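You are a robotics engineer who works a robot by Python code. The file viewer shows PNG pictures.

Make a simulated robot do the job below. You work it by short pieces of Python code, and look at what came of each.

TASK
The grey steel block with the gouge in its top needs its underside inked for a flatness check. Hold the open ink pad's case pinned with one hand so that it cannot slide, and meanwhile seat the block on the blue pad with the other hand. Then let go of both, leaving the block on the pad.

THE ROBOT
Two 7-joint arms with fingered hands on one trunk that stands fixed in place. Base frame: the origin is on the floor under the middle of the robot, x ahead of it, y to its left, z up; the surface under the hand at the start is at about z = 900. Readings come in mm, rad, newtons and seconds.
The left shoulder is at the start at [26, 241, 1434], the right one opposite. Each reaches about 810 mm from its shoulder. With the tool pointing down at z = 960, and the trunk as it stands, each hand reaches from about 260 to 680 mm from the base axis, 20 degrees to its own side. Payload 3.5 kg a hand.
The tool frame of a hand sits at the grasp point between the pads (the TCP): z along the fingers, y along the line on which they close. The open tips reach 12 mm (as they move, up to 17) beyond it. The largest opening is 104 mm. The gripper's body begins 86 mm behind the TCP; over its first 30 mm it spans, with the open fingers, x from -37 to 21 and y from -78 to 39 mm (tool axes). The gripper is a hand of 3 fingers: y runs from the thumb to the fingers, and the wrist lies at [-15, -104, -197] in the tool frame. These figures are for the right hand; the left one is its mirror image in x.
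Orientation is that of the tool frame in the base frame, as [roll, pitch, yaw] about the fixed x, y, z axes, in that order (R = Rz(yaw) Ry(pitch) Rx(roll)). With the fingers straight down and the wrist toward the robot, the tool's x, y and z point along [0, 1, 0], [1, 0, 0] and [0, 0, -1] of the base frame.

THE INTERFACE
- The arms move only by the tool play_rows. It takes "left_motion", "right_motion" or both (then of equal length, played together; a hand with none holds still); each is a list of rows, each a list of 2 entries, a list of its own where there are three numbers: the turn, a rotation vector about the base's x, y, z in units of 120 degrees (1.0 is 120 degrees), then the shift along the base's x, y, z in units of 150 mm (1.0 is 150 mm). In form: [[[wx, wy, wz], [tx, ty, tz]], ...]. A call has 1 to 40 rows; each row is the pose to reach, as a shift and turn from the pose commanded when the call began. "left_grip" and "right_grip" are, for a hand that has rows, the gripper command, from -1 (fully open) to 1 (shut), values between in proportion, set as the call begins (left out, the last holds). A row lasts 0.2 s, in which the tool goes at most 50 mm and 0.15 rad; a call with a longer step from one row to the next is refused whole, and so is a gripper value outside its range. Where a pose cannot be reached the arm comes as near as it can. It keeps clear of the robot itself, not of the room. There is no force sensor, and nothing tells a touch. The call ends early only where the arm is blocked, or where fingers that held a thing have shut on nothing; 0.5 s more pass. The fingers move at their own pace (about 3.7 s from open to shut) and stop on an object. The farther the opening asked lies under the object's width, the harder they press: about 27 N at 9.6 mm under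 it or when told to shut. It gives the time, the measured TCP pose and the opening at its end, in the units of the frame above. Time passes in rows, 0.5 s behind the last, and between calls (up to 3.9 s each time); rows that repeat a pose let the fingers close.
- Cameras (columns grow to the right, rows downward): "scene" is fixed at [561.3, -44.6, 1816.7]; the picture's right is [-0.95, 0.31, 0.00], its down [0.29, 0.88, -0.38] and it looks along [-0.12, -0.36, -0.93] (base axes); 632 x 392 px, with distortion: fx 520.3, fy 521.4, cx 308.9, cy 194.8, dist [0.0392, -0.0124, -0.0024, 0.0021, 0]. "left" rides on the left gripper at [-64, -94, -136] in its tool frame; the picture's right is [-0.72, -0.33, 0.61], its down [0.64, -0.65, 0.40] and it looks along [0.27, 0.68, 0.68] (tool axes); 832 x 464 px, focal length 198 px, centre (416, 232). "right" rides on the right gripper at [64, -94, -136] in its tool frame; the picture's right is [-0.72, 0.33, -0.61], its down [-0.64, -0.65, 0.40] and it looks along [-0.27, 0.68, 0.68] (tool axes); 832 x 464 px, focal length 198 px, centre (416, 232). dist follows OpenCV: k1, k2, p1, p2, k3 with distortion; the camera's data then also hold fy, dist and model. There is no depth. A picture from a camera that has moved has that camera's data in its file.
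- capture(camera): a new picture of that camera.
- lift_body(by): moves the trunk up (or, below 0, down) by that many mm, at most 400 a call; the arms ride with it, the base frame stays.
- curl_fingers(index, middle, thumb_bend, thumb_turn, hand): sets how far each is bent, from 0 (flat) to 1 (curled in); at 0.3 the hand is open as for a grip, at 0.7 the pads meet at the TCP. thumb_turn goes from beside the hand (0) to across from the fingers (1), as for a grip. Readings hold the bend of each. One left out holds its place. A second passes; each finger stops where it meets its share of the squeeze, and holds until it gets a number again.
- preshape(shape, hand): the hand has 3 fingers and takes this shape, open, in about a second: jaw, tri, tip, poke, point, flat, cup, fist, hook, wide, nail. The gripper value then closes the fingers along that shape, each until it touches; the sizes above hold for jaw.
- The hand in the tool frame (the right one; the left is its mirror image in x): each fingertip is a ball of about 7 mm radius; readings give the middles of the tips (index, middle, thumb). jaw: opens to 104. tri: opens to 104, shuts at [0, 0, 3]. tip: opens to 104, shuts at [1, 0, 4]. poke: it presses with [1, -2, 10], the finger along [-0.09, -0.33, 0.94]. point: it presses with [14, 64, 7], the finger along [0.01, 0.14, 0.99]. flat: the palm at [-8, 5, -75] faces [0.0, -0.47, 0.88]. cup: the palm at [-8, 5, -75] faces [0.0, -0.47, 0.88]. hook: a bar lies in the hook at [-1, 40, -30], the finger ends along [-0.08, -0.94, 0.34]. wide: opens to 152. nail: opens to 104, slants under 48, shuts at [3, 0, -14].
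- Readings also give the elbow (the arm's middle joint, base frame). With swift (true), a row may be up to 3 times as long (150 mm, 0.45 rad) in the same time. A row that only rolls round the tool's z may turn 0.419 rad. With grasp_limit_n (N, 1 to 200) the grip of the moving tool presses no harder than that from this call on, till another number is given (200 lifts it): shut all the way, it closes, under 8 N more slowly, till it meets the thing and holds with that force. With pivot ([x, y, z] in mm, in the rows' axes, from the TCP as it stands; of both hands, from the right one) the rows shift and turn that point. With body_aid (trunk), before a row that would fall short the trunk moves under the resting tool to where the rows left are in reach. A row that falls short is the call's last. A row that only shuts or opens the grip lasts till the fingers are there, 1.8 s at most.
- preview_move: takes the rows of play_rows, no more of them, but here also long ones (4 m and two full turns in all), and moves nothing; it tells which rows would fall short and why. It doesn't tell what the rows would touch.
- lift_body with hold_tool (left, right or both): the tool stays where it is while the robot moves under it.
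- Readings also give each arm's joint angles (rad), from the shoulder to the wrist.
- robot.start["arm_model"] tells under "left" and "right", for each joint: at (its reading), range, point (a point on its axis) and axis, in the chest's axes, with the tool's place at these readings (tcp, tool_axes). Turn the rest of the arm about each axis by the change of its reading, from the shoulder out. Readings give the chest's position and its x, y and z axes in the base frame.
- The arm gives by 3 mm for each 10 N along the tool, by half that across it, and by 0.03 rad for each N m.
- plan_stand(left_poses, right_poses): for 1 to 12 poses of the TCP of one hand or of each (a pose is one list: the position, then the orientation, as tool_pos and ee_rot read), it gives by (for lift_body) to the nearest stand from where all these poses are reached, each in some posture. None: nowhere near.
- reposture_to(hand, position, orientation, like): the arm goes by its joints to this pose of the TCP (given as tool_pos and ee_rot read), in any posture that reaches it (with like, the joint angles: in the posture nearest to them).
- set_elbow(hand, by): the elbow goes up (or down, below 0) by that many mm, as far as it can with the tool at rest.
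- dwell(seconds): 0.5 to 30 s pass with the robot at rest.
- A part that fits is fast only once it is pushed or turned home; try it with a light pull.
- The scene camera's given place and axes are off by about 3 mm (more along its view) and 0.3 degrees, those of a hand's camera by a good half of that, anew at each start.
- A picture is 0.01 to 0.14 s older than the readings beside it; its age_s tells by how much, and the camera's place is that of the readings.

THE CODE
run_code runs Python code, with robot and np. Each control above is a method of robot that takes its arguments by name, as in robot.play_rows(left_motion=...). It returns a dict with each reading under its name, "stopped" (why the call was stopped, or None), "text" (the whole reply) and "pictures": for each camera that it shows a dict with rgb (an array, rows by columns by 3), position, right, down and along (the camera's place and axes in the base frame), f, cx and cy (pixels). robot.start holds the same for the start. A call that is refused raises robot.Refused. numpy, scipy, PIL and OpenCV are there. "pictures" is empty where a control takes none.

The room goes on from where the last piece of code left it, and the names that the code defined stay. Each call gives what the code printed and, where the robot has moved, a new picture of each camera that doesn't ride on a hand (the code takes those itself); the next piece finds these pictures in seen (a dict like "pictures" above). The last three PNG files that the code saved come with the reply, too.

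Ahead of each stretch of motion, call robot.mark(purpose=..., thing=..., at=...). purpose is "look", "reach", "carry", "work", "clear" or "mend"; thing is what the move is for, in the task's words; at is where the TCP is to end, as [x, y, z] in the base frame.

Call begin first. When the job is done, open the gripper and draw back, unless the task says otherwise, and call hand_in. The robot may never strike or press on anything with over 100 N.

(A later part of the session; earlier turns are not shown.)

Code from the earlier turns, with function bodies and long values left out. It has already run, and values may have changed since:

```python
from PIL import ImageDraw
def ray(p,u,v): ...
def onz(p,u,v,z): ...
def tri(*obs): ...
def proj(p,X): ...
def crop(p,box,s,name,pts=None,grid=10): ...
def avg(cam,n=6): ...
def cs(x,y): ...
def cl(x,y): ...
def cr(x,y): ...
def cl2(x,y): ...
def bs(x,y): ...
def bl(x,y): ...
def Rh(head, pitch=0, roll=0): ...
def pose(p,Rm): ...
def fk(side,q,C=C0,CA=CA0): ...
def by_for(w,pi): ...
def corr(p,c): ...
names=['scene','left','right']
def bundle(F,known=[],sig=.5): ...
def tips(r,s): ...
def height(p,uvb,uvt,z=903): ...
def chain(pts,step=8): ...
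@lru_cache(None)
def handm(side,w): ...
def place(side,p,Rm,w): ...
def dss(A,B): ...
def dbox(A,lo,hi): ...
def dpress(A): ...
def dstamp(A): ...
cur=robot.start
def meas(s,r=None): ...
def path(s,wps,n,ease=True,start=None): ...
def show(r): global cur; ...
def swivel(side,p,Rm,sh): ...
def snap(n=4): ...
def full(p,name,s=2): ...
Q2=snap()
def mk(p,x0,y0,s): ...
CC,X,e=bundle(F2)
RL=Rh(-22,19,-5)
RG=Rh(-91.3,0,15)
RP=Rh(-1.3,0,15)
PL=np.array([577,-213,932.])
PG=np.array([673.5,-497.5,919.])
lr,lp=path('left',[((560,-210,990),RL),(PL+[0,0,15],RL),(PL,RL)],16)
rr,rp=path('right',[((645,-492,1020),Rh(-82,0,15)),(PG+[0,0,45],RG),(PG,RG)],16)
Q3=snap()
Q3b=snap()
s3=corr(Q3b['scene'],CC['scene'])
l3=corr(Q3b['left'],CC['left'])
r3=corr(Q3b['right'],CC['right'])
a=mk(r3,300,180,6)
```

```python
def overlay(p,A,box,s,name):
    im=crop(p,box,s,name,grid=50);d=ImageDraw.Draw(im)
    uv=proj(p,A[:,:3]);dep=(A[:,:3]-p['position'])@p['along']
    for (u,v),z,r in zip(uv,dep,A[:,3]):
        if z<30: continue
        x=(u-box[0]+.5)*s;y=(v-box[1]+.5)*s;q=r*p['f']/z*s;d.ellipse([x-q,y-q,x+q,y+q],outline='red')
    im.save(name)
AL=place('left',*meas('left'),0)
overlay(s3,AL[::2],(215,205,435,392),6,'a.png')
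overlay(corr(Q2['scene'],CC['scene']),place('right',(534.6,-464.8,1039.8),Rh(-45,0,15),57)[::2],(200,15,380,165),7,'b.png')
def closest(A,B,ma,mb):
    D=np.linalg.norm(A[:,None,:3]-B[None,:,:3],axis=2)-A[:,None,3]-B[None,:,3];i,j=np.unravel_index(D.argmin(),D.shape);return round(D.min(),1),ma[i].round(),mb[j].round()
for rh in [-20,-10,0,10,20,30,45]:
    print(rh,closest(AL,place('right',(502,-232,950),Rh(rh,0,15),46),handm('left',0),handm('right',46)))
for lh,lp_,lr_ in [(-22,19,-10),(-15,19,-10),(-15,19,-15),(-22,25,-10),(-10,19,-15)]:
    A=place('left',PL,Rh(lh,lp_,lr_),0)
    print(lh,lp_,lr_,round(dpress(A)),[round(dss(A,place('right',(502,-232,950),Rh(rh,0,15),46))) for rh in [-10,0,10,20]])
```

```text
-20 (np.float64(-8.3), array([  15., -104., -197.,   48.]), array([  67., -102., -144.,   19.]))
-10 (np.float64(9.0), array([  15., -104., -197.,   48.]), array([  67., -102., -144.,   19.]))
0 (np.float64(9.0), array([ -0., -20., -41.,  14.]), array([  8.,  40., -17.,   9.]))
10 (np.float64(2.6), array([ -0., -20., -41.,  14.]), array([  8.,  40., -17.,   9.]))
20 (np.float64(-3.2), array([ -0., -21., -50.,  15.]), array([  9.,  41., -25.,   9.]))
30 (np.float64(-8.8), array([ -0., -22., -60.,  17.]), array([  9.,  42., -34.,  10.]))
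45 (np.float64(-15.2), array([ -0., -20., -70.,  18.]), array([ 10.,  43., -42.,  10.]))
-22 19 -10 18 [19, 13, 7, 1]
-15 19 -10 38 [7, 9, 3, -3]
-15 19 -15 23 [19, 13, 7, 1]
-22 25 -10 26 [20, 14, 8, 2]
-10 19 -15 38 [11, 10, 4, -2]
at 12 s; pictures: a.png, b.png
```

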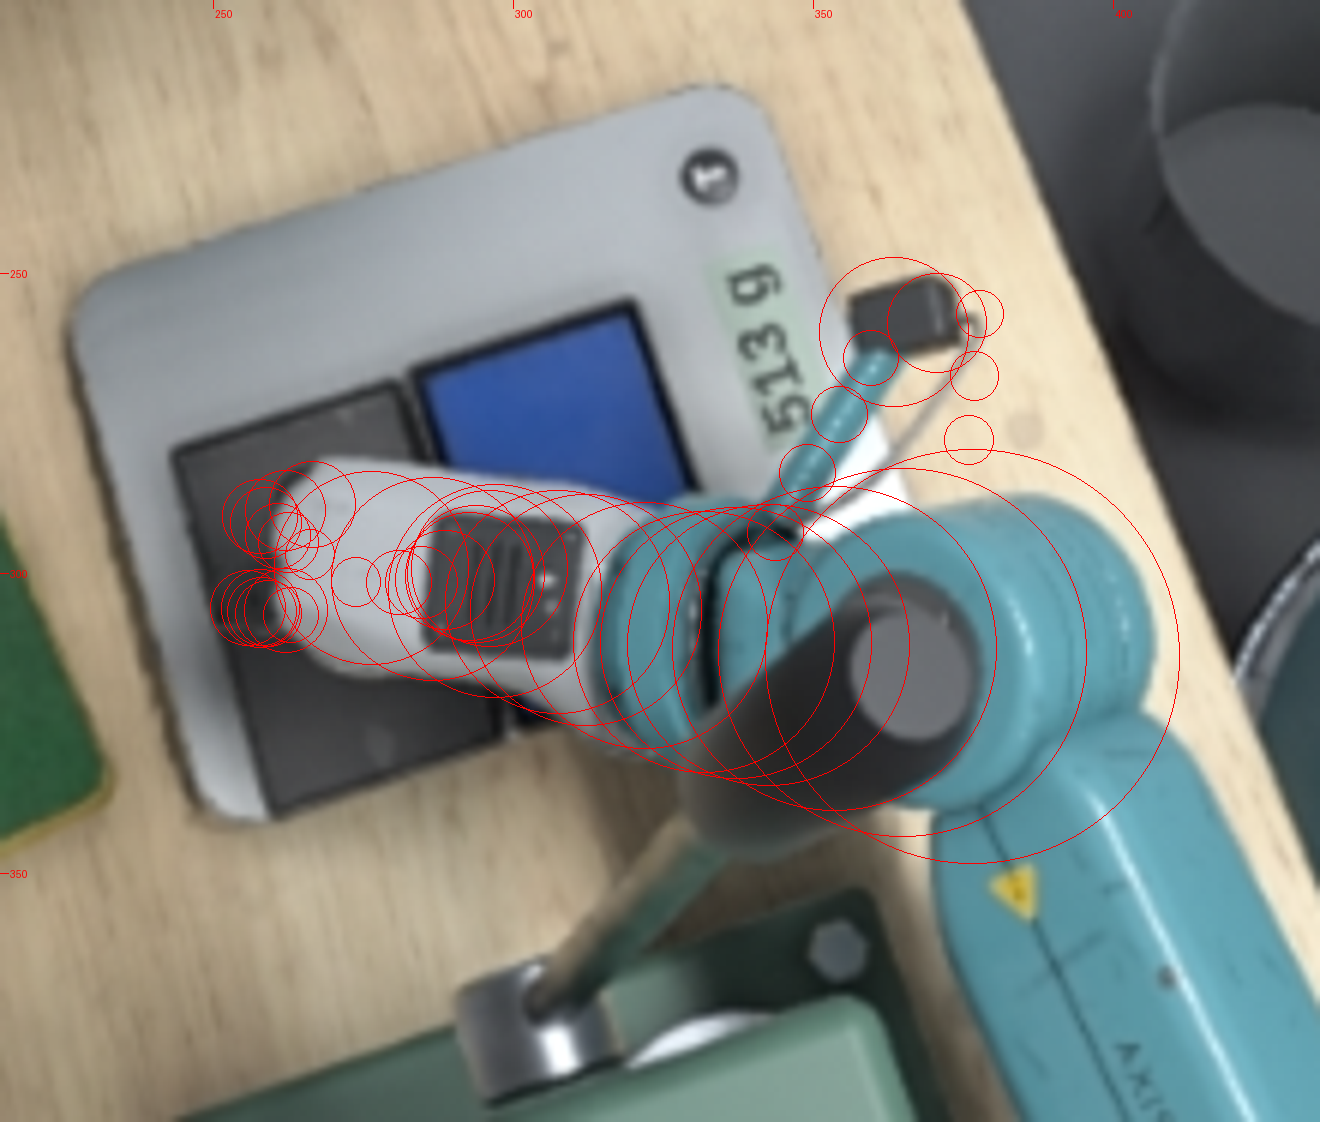

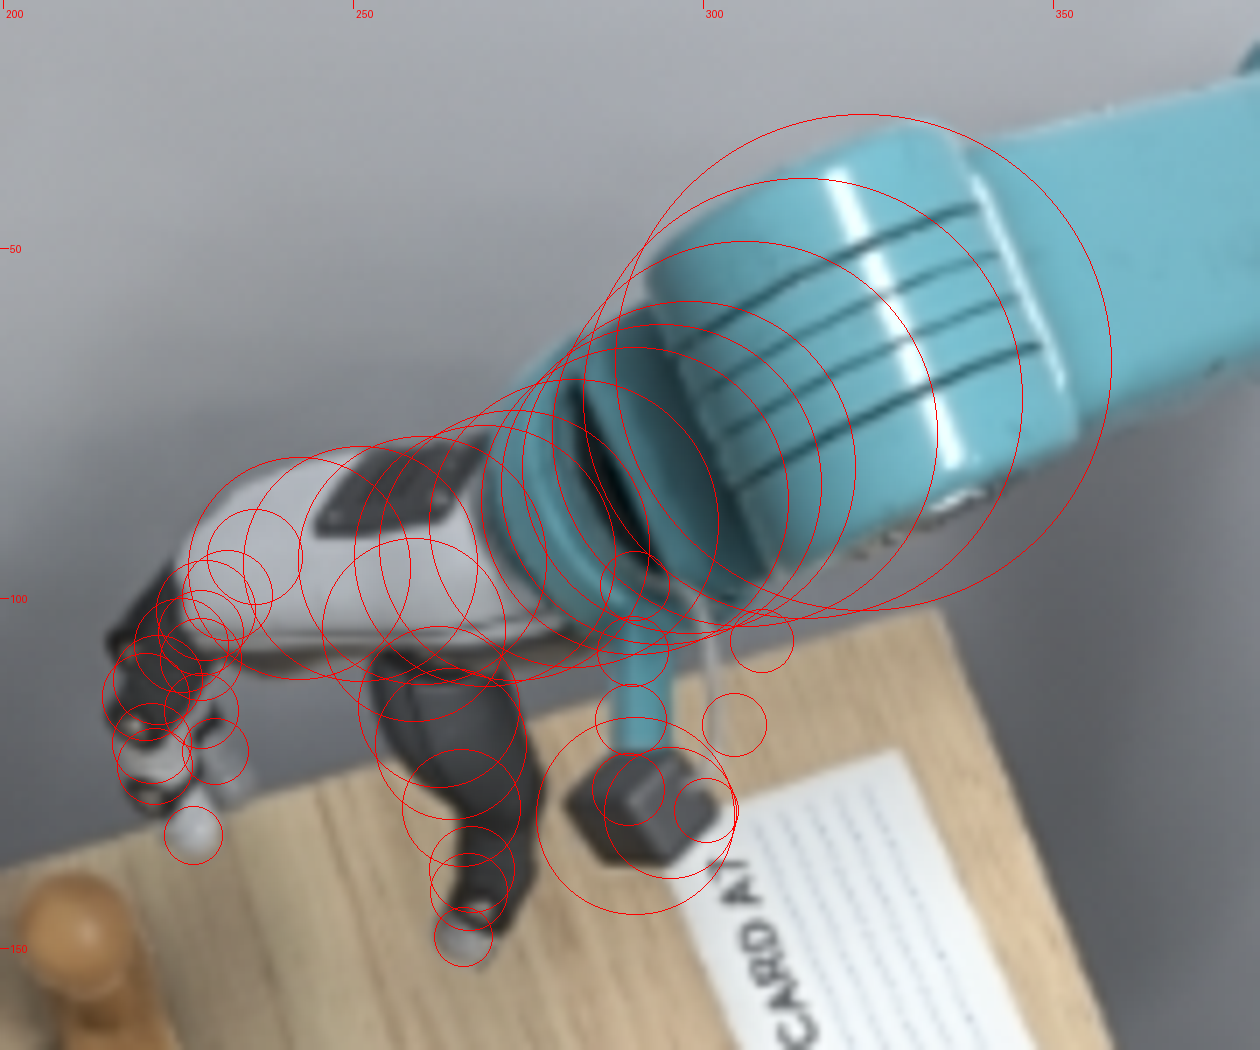

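```python
b=mk(l3,360,200,5);s_=mk(s3,215,205,7)
print('blue near right',tri(b(1172,432),s_(729,365)),'far right',tri(b(660,241),s_(497,440)))
print('rim near right',tri(b(1245,392),s_(741,346)),'far right',tri(b(652,203),s_(478,428)))
print('blue far left',onz(*b(200,800),931.5))
for rh,x,y in [(-4,499,-233),(-4,502,-228),(-4,502,-218),(-4,502,-205)]:
    RP=Rh(rh,0,15);PP=np.array([x,y,951.])
    rr,rp=path('right',[(PG+[0,5,45],RG),((610,-400,1000),Rh(-55,0,15)),((x+8,y-40,985),Rh(rh-3,0,15)),(PP+[0,-3,13],RP),(PP,RP)],22)
    print([(round(dss(AL,place('right',*B,30)))) for B in rp][-10:],round(dss(AL,place('right',PP,RP,42))),min(dstamp(place('right',*B,30)) for B in rp))
    print(robot.preview_move(right_motion=rr)['text'])
```

```text
blue near right (array([ 474.3, -261.1,  931.9]), [0.3, 0.3]) far right (array([ 535. , -260.9,  932.1]), [0.1, 0.1])
rim near right (array([ 470.2, -264.1,  936.7]), [0.3, 0.3]) far right (array([ 538.6, -264.9,  934.4]), [0.1, 0.1])
blue far left [ 535.57736613 -162.90803567  931.5       ]
right max step 23.9 0.14
[105, 97, 86, 74, 61, 50, 37, 23, 16, 14] 13 24.803583487139797
every row is in reach
right fingertips at the last pose, as now bent (base frame): [[536.0, -229.0, 949.0], [536.0, -246.0, 944.0], [464.0, -230.0, 948.0]]
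right max step 23.9 0.14
[103, 96, 82, 69, 56, 44, 31, 17, 10, 9] 8 24.803583487139797
every row is in reach
right fingertips at the last pose, as now bent (base frame): [[539.0, -224.0, 949.0], [539.0, -241.0, 944.0], [467.0, -225.0, 948.0]]
right max step 24.0 0.14
[100, 91, 75, 62, 48, 36, 22, 8, 0, -1] -2 24.803583487139797
every row is in reach
right fingertips at the last pose, as now bent (base frame): [[539.0, -214.0, 949.0], [539.0, -231.0, 944.0], [467.0, -215.0, 948.0]]
right max step 24.4 0.14
[96, 85, 67, 52, 37, 25, 10, -5, -12, -12] -13 24.803583487139797
every row is in reach
right fingertips at the last pose, as now bent (base frame): [[539.0, -201.0, 949.0], [539.0, -218.0, 944.0], [467.0, -202.0, 948.0]]
at 12 s; pictures: scene
```

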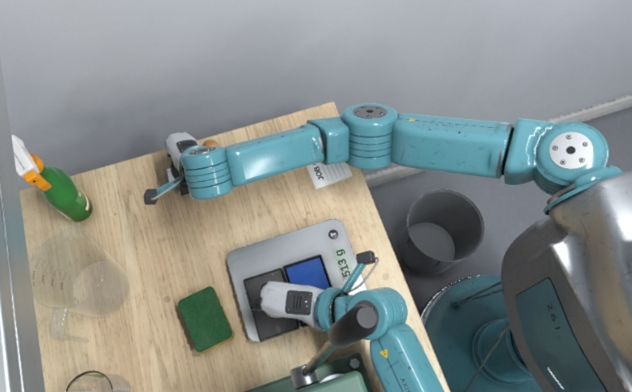

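```python
robot.mark(purpose='work',thing='ink pad case (pin it, left hand) while the right hand grips the grey steel block',at=(PL+[0,0,-2.5]).tolist())
Z=[[0,0,0],[0,0,0]]
show(robot.play_rows(left_motion=[[[0,0,0],[0,0,-d/150]] for d in [.5,1,1.5,2,2.5]],right_motion=[Z]*5,right_grip=0.7))
Q4=snap()
full(Q4['left'],'a.png');crop(Q4['right'],(300,180,520,380),6,'b.png');crop(Q4['scene'],(215,205,395,392),7,'c.png')
```

```text
t: 14.8
left_tool_pos: [575.8, -215.1, 933.4]
left_ee_rot: [2.802, 0.081, 1.153]
left_gripper_width: 0.0
left_shape: jaw
left_bend: [0.72, 0.72, 0.72, 1.0]
left_fingertips: [[-5.1, -0.2, 2.0], [13.6, 1.1, 1.9], [3.3, 1.6, -1.2]]
left_joint angles: [1.696, -0.204, -1.564, 1.274, 0.574, -1.108, 1.333]
left_elbow: [384.9, 154.0, 1084.9]
right_tool_pos: [672.4, -497.8, 919.2]
right_ee_rot: [-3.14, -0.264, -0.019]
right_gripper_width: 24.0
right_shape: jaw
right_bend: [0.62, 0.61, 0.59, 1.0]
right_fingertips: [[5.9, 17.6, 4.0], [-10.9, 18.2, 4.5], [-0.3, -21.9, 3.0]]
right_joint angles: [1.408, 0.646, -0.737, 1.007, 0.291, -1.696, 1.665]
right_elbow: [336.9, -406.7, 1038.8]
left joints allow a turn about the tool's z of: [0.698, -0.524]
right joints allow a turn about the tool's z of: [0.349, -2.269]
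trunk travel left (down, up): [-208.0, 546.0]
chest position: [75.2, 0.2, 1114.6]
chest axes: [[0.9774, 0.0, -0.2116], [0.0, 1.0, 0.0001], [0.2116, -0.0001, 0.9774]]
at 15 s; pictures: scene, a.png, b.png, c.png
```

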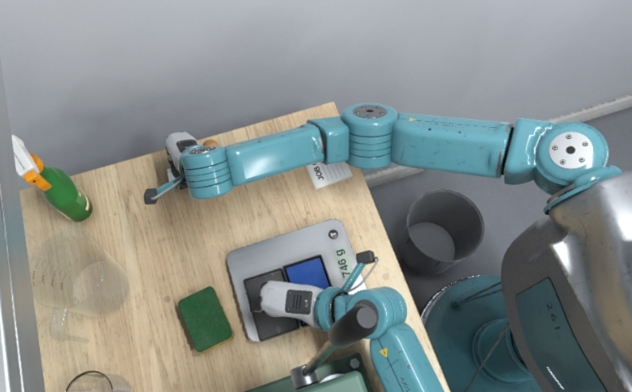

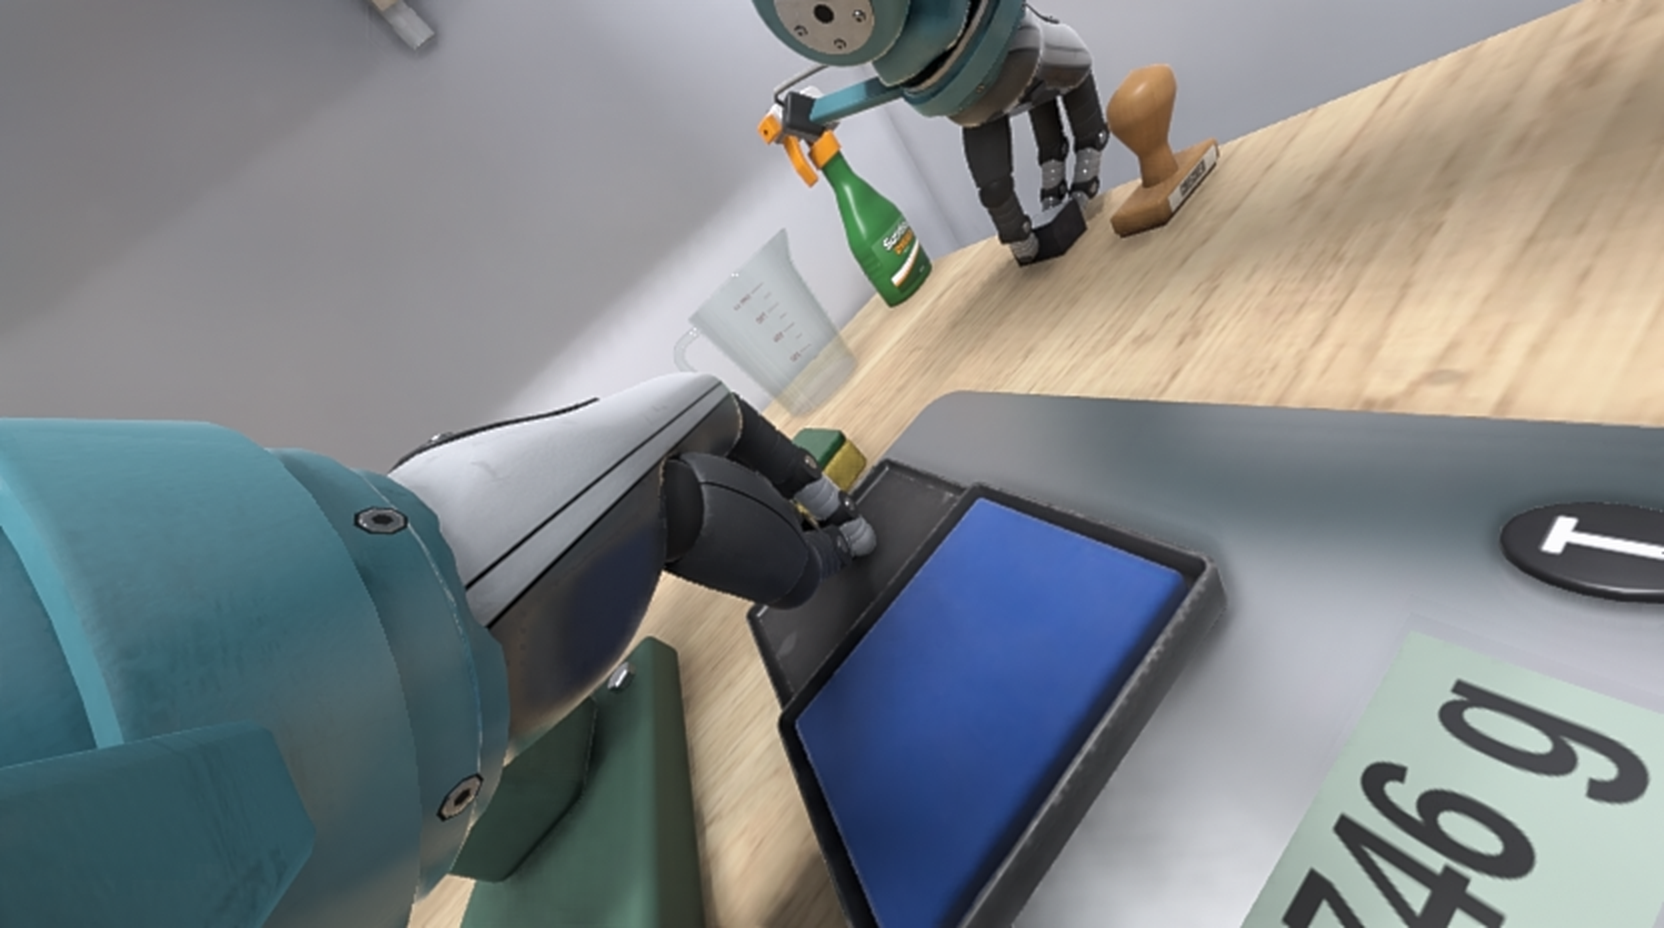

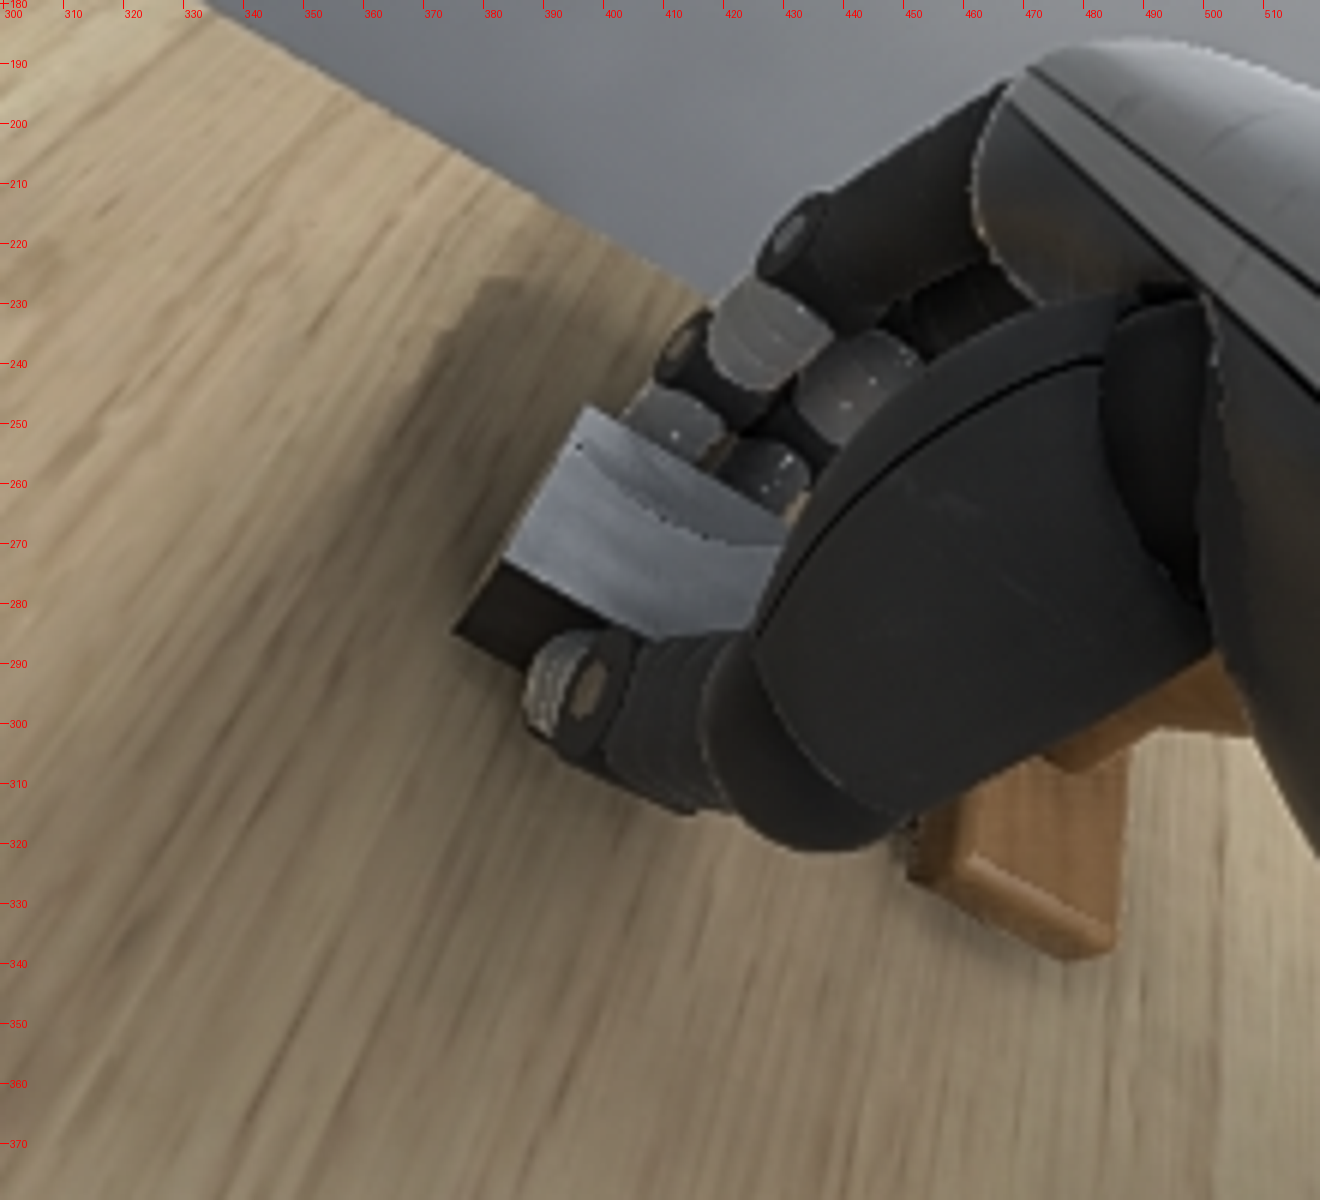

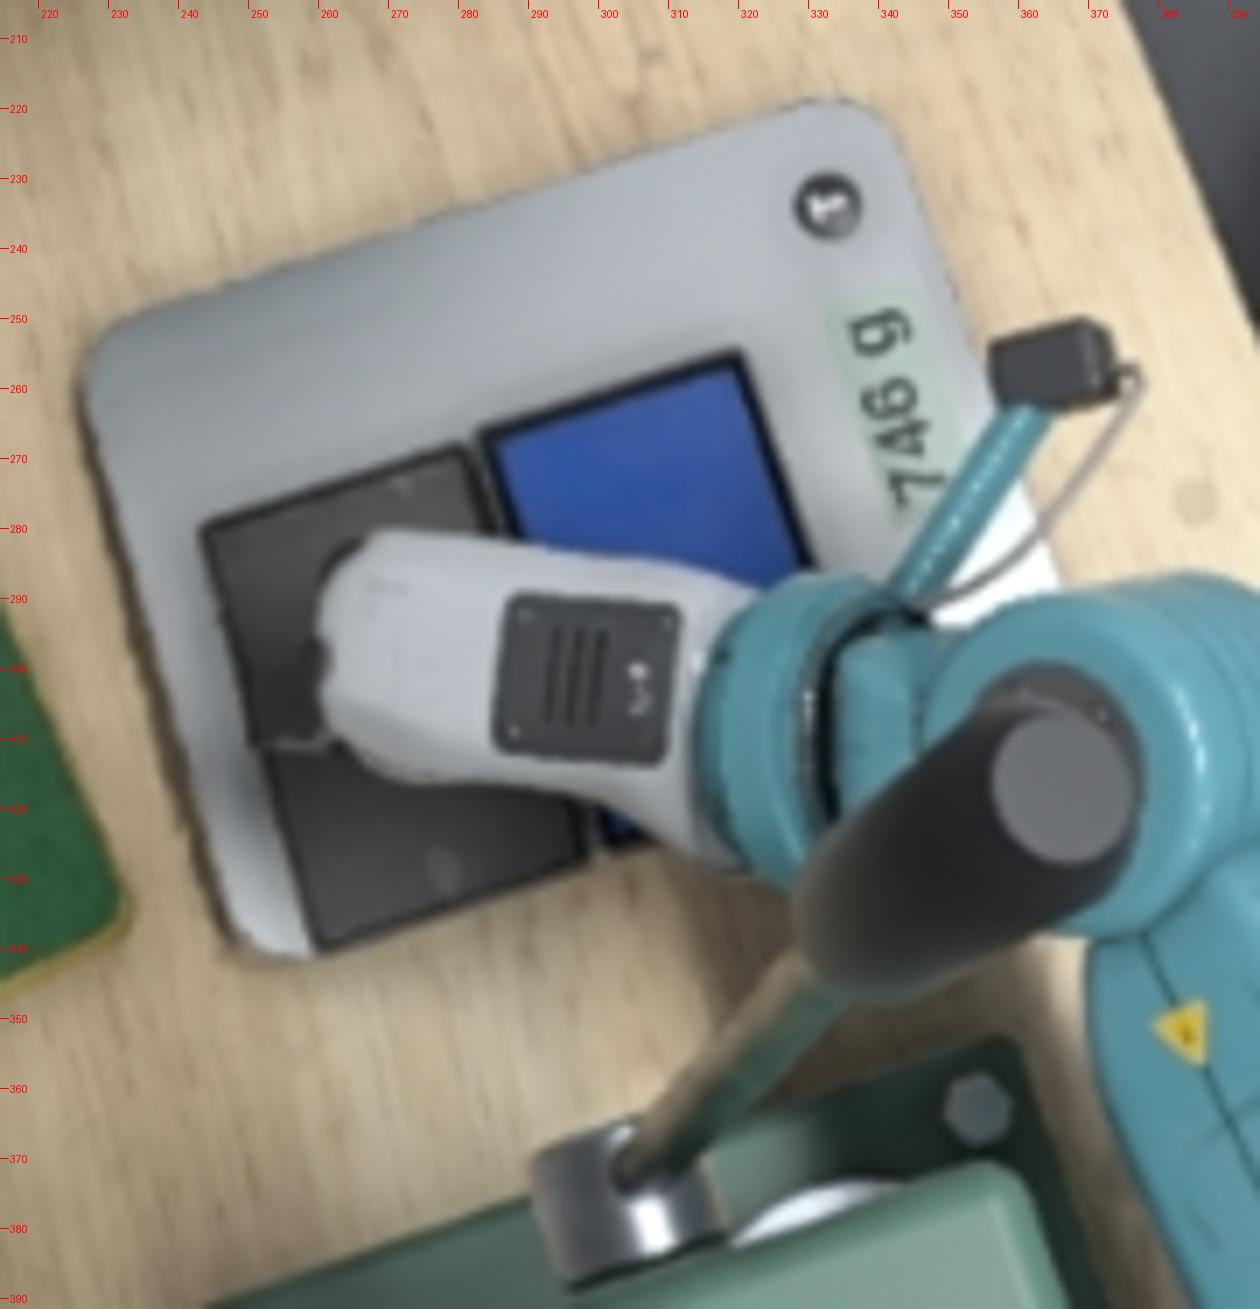

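```python
AL=place('left',*meas('left'),0)
RP=Rh(-4,0,15);PP=np.array([501,-232,951.])
rr,rp=path('right',[(PG+[0,5,45],RG),((610,-400,1000),Rh(-55,0,15)),((508,-275,985),Rh(-6,0,15)),(PP+[0,-4,13],RP)],21,start=(PG,RG))
print([(round(dss(AL,place('right',*B,26)))) for B in rp][-8:])
robot.mark(purpose='carry',thing='grey steel block',at=PP.tolist())
show(robot.play_rows(right_motion=rr))
Q5=snap()
full(Q5['left'],'a.png');full(Q5['right'],'b.png');crop(Q5['scene'],(215,165,435,392),6,'c.png')
```

```text
right max step 24.4 0.143
[92, 80, 69, 56, 46, 34, 23, 15]
t: 20.2
left_tool_pos: [578.2, -214.4, 934.2]
left_ee_rot: [2.8, 0.081, 1.153]
left_gripper_width: 1.5
left_shape: jaw
left_bend: [0.7, 0.71, 0.66, 1.0]
left_fingertips: [[-8.3, 3.1, 3.6], [11.9, 1.7, 3.5], [2.1, -4.1, -1.1]]
left_joint angles: [1.696, -0.204, -1.564, 1.276, 0.574, -1.108, 1.333]
left_elbow: [384.9, 154.0, 1084.9]
right_tool_pos: [501.2, -237.2, 963.6]
right_ee_rot: [3.14, -0.263, 1.501]
right_gripper_width: 22.7
right_shape: jaw
right_bend: [0.62, 0.61, 0.59, 1.0]
right_fingertips: [[5.9, 17.6, 4.0], [-10.9, 18.2, 4.5], [-0.3, -21.9, 3.0]]
right_joint angles: [1.045, 0.991, -0.522, 2.241, 1.037, -1.569, 1.056]
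right_elbow: [244.5, -485.4, 1007.2]
right joints allow a turn about the tool's z of: [2.094, -3.84]
trunk travel left (down, up): [-208.0, 546.0]
chest position: [75.1, 0.4, 1114.5]
chest axes: [[0.9773, 0.0, -0.2116], [0.0, 1.0, 0.0], [0.2116, 0.0, 0.9773]]
at 20 s; pictures: scene, a.png, b.png, c.png
```

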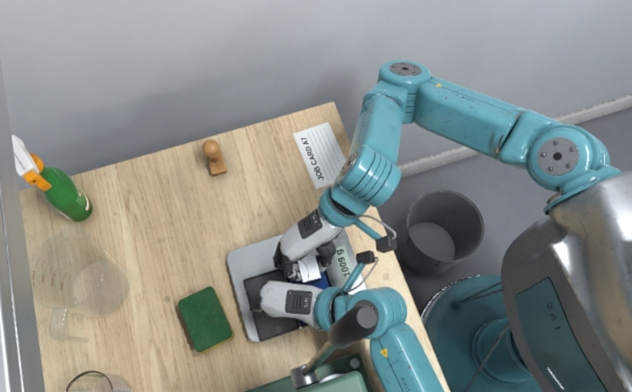

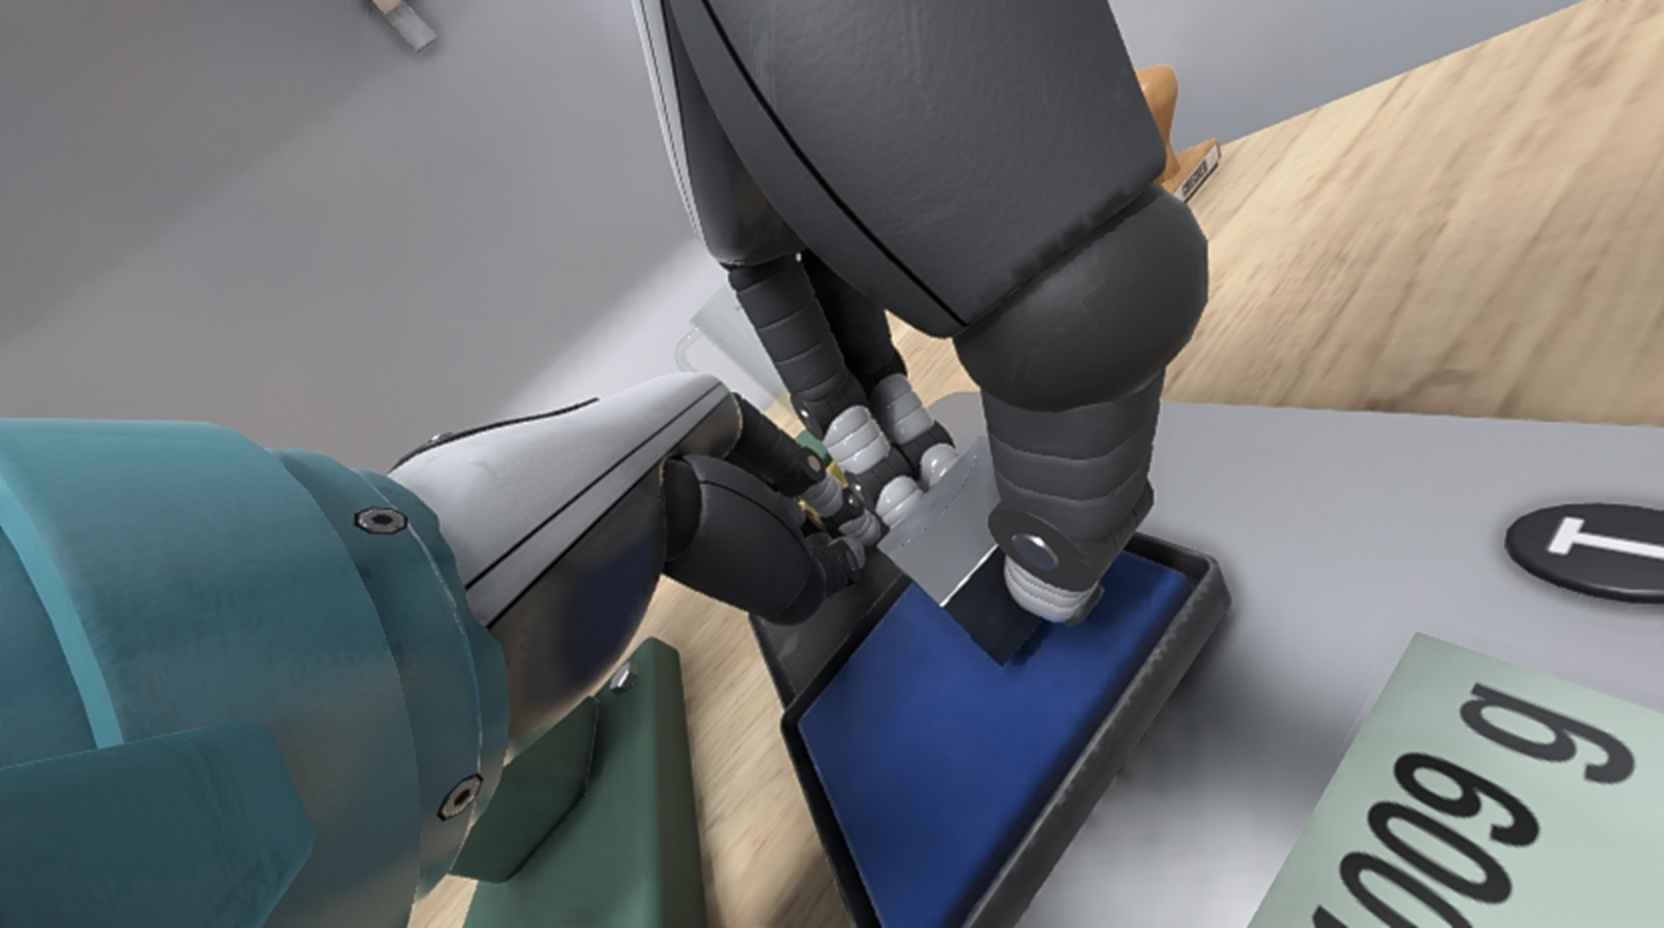

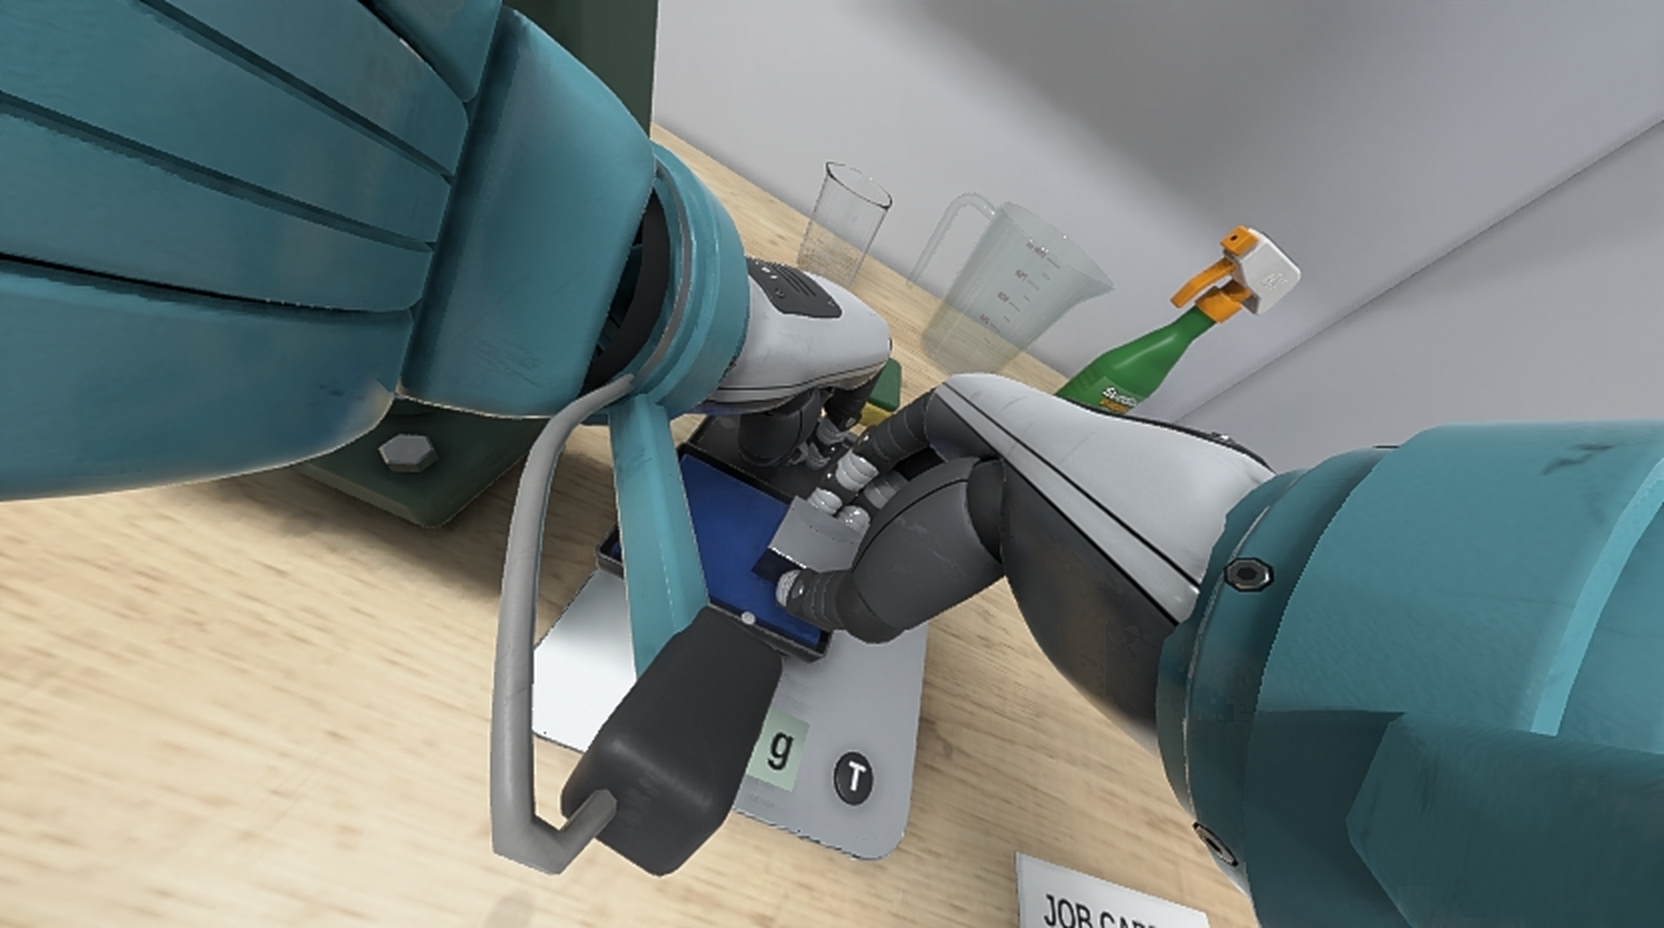

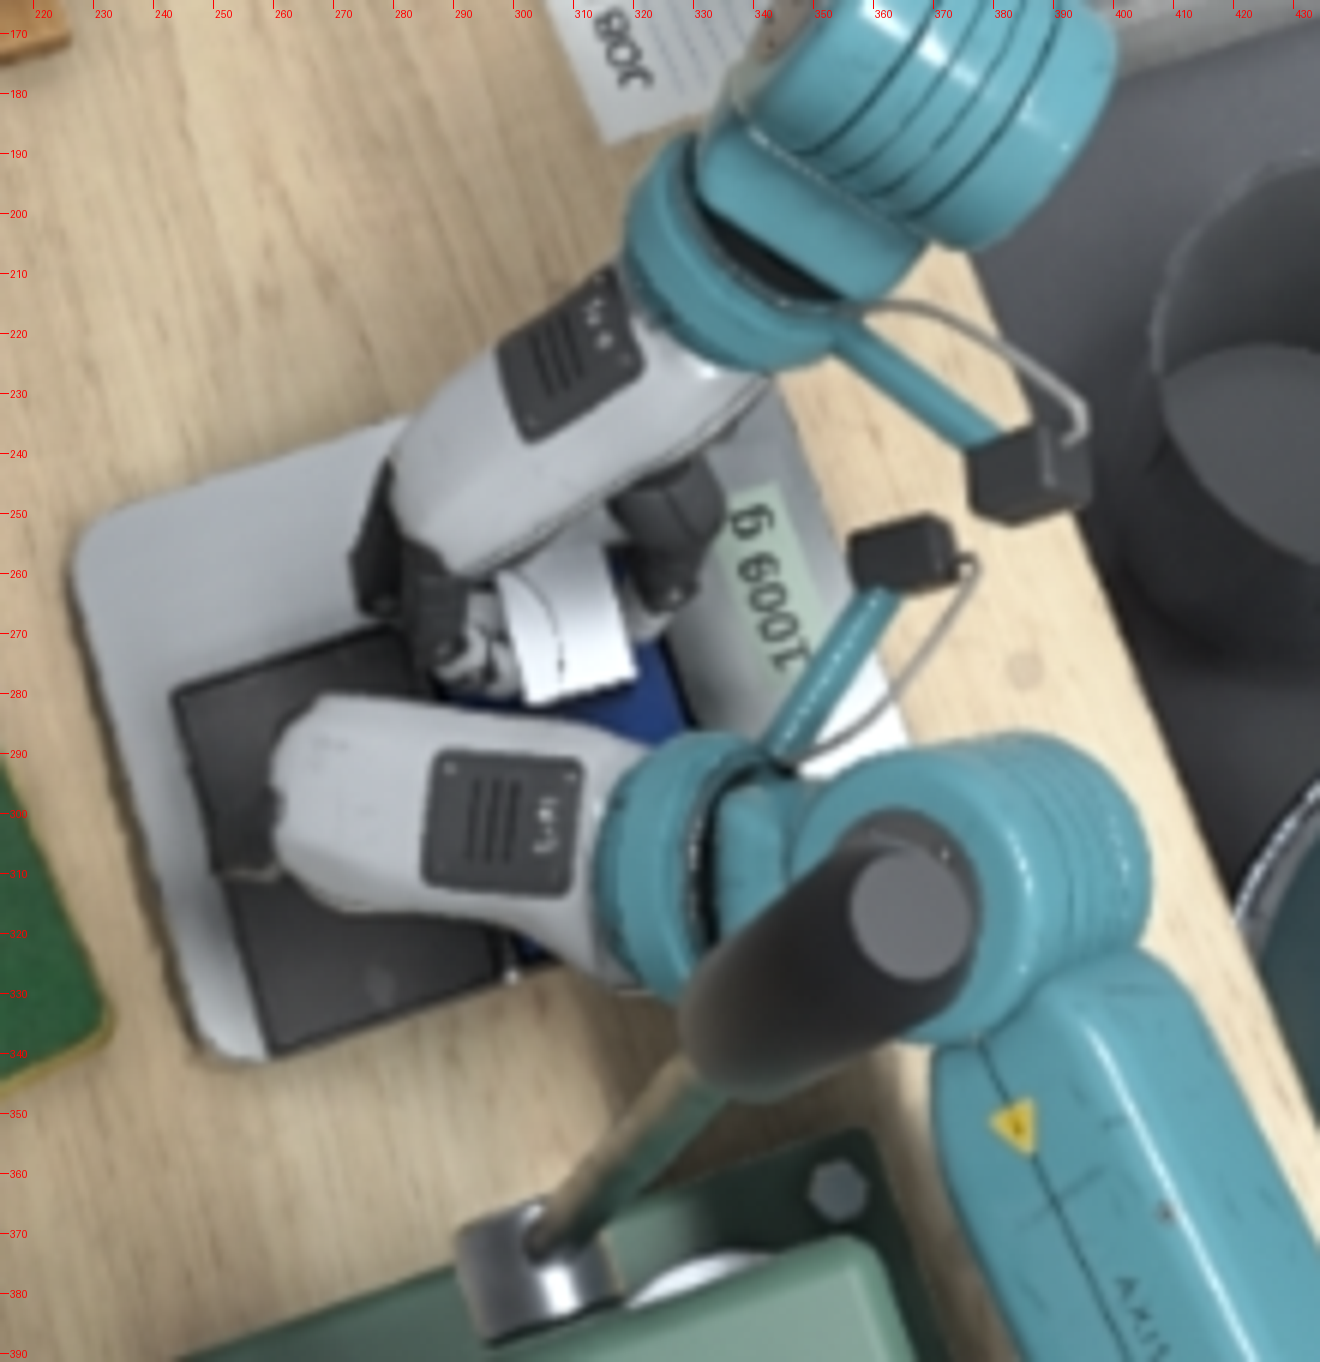

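```python
s5,l5,r5=[corr(Q5[n],CC[n]) for n in names]
l_=mk(l5,0,0,2);r_=mk(r5,0,0,2);s_=mk(s5,215,165,6)
print('top near left',tri(l_(942,605),r_(769,547),s_(637,679)))
print('top far left',tri(l_(877,545),r_(795,496),s_(527,703)))
print('bot near left',tri(l_(1003,665),r_(751,571)))
print('left thumb knuckle',tri(l_(787,590),r_(762,442)))
print('right index pip',tri(l_(822,405),r_(872,445)))
crop(l5,(340,150,640,380),5,'a.png');crop(r5,(300,180,520,380),6,'b.png')
```

```text
top near left (array([ 486.4, -218.6,  970.2]), [0.4, 1.1, 1.3])
top far left (array([ 516.7, -221. ,  967.4]), [0.1, 0.2, 0.1])
bot near left (array([ 490.3, -219.5,  936.3]), [0.4, 0.4])
left thumb knuckle (array([ 535.1, -195.3,  967.9]), [1.3, 1.3])
right index pip (array([ 537.4, -240. ,  998.1]), [0.4, 0.4])
at 20 s; pictures: a.png, b.png
```

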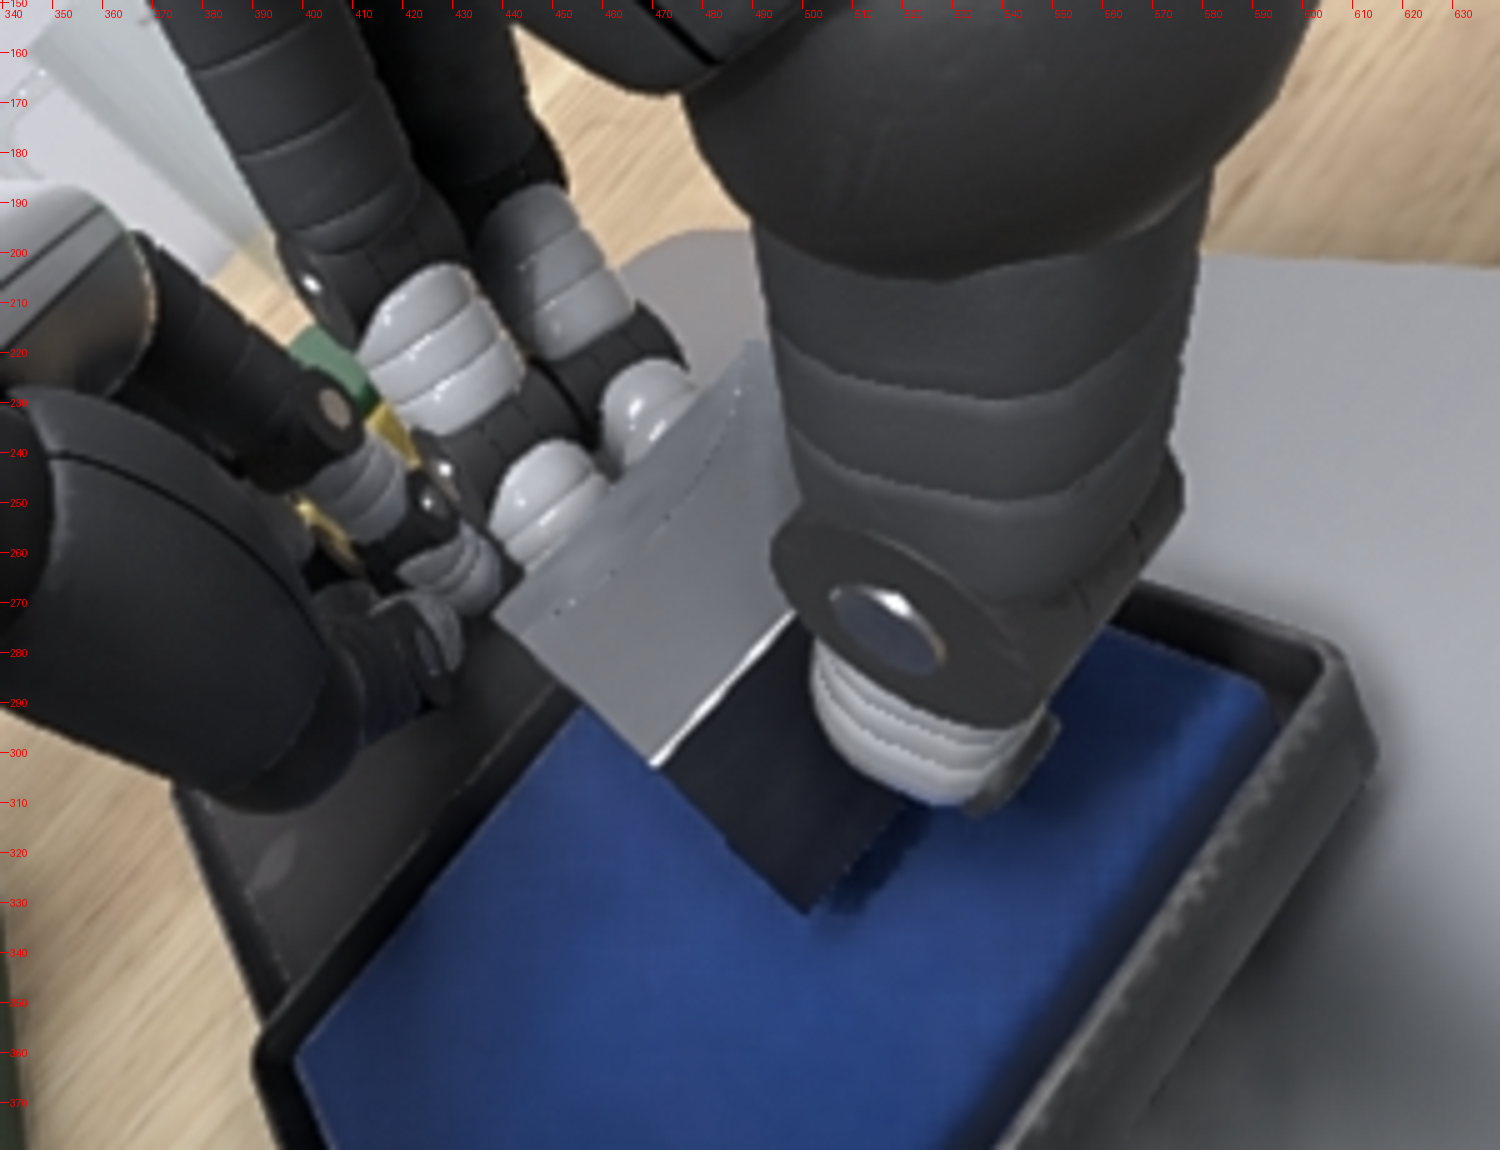

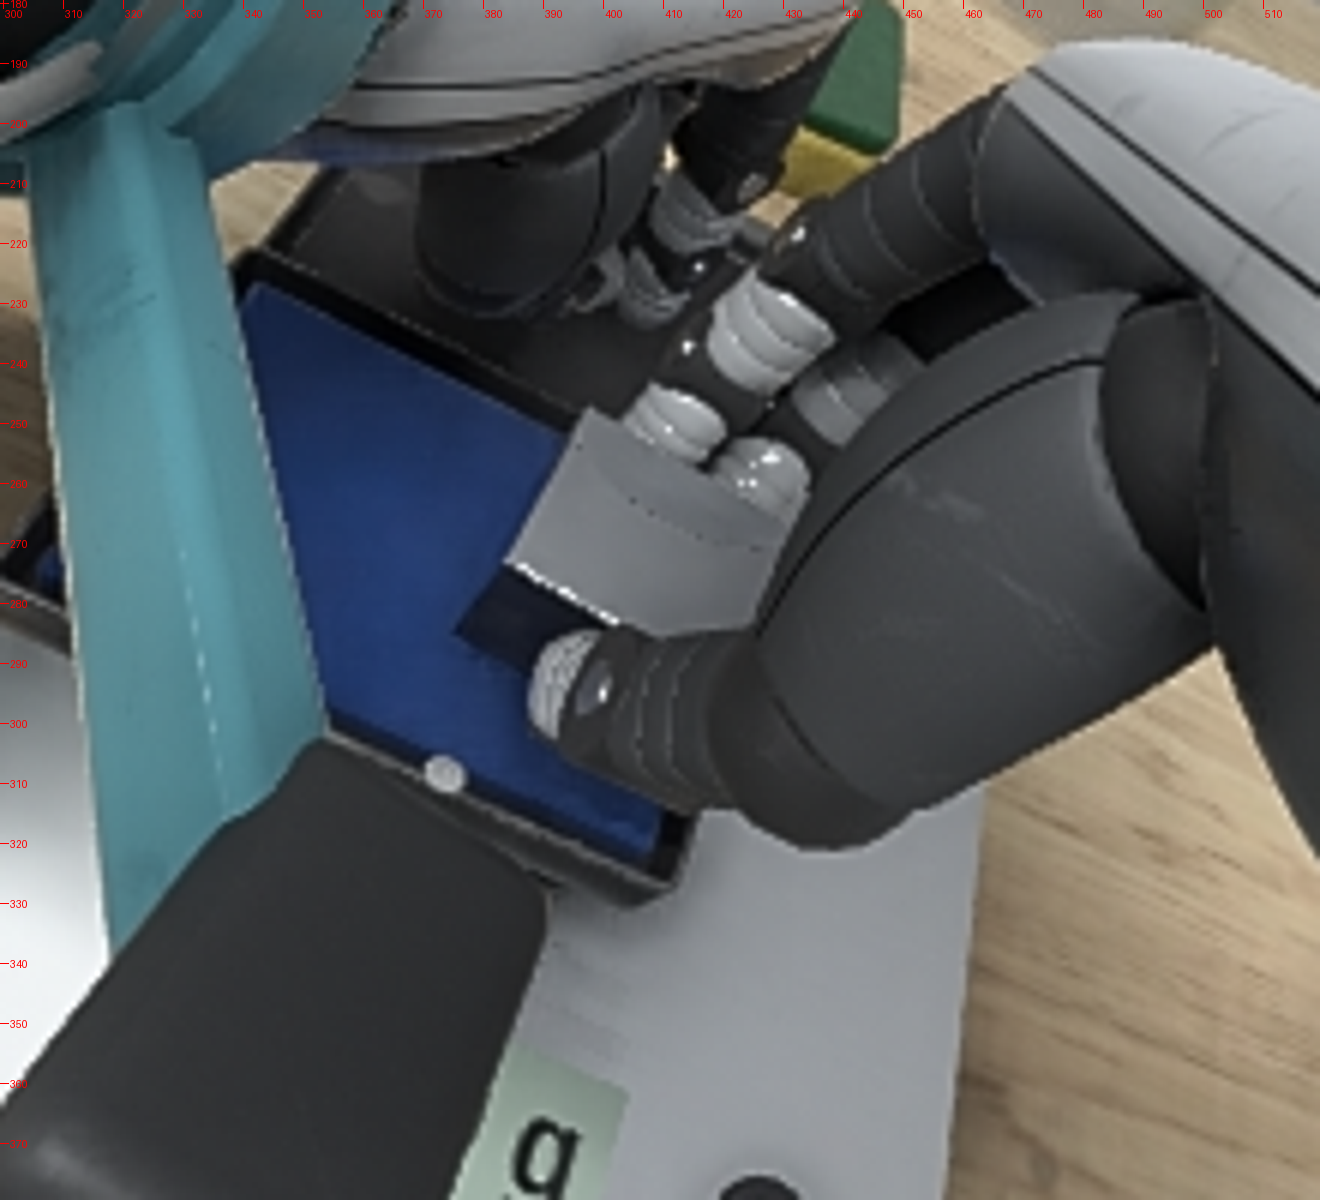

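```python
robot.mark(purpose='carry',thing='grey steel block (seat it on the blue pad)',at=[501,-229,949.5])
seq=[(3,-2,1),(6,-5,2),(7,-8,2.5),(7,-10.5,2.5),(7,-12,2.5),(7,-13.3,2.5),(7,-14.5,2.5)]
show(robot.play_rows(right_motion=[[[0,0,a/120],[0,y/150,z/150]] for y,z,a in seq]))
Q6=snap()
full(Q6['left'],'a.png');crop(Q6['right'],(300,180,520,380),6,'b.png');crop(Q6['scene'],(215,165,435,392),6,'c.png')
```

```text
t: 22.1
left_tool_pos: [575.6, -213.6, 931.8]
left_ee_rot: [2.802, 0.081, 1.153]
left_gripper_width: 0.0
left_shape: jaw
left_bend: [0.72, 0.71, 0.75, 1.0]
left_fingertips: [[-3.9, -2.3, 1.4], [13.3, 4.2, 3.9], [2.7, 6.1, -2.5]]
left_joint angles: [1.696, -0.204, -1.564, 1.278, 0.574, -1.11, 1.333]
left_elbow: [384.9, 154.0, 1084.9]
right_tool_pos: [500.8, -231.0, 951.2]
right_ee_rot: [3.137, -0.26, 1.545]
right_gripper_width: 22.4
right_shape: jaw
right_bend: [0.62, 0.61, 0.59, 1.0]
right_fingertips: [[5.9, 17.6, 4.0], [-10.9, 18.2, 4.5], [-0.3, -21.9, 3.0]]
right_joint angles: [1.011, 0.99, -0.532, 2.238, 1.026, -1.522, 1.014]
right_elbow: [238.9, -487.0, 1003.1]
right joints allow a turn about the tool's z of: [2.094, -3.665]
trunk travel left (down, up): [-208.0, 546.0]
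chest position: [75.3, 0.0, 1115.2]
chest axes: [[0.9774, -0.0001, -0.2112], [0.0, 1.0, -0.0005], [0.2112, 0.0005, 0.9774]]
at 22 s; pictures: scene, a.png, b.png, c.png
```

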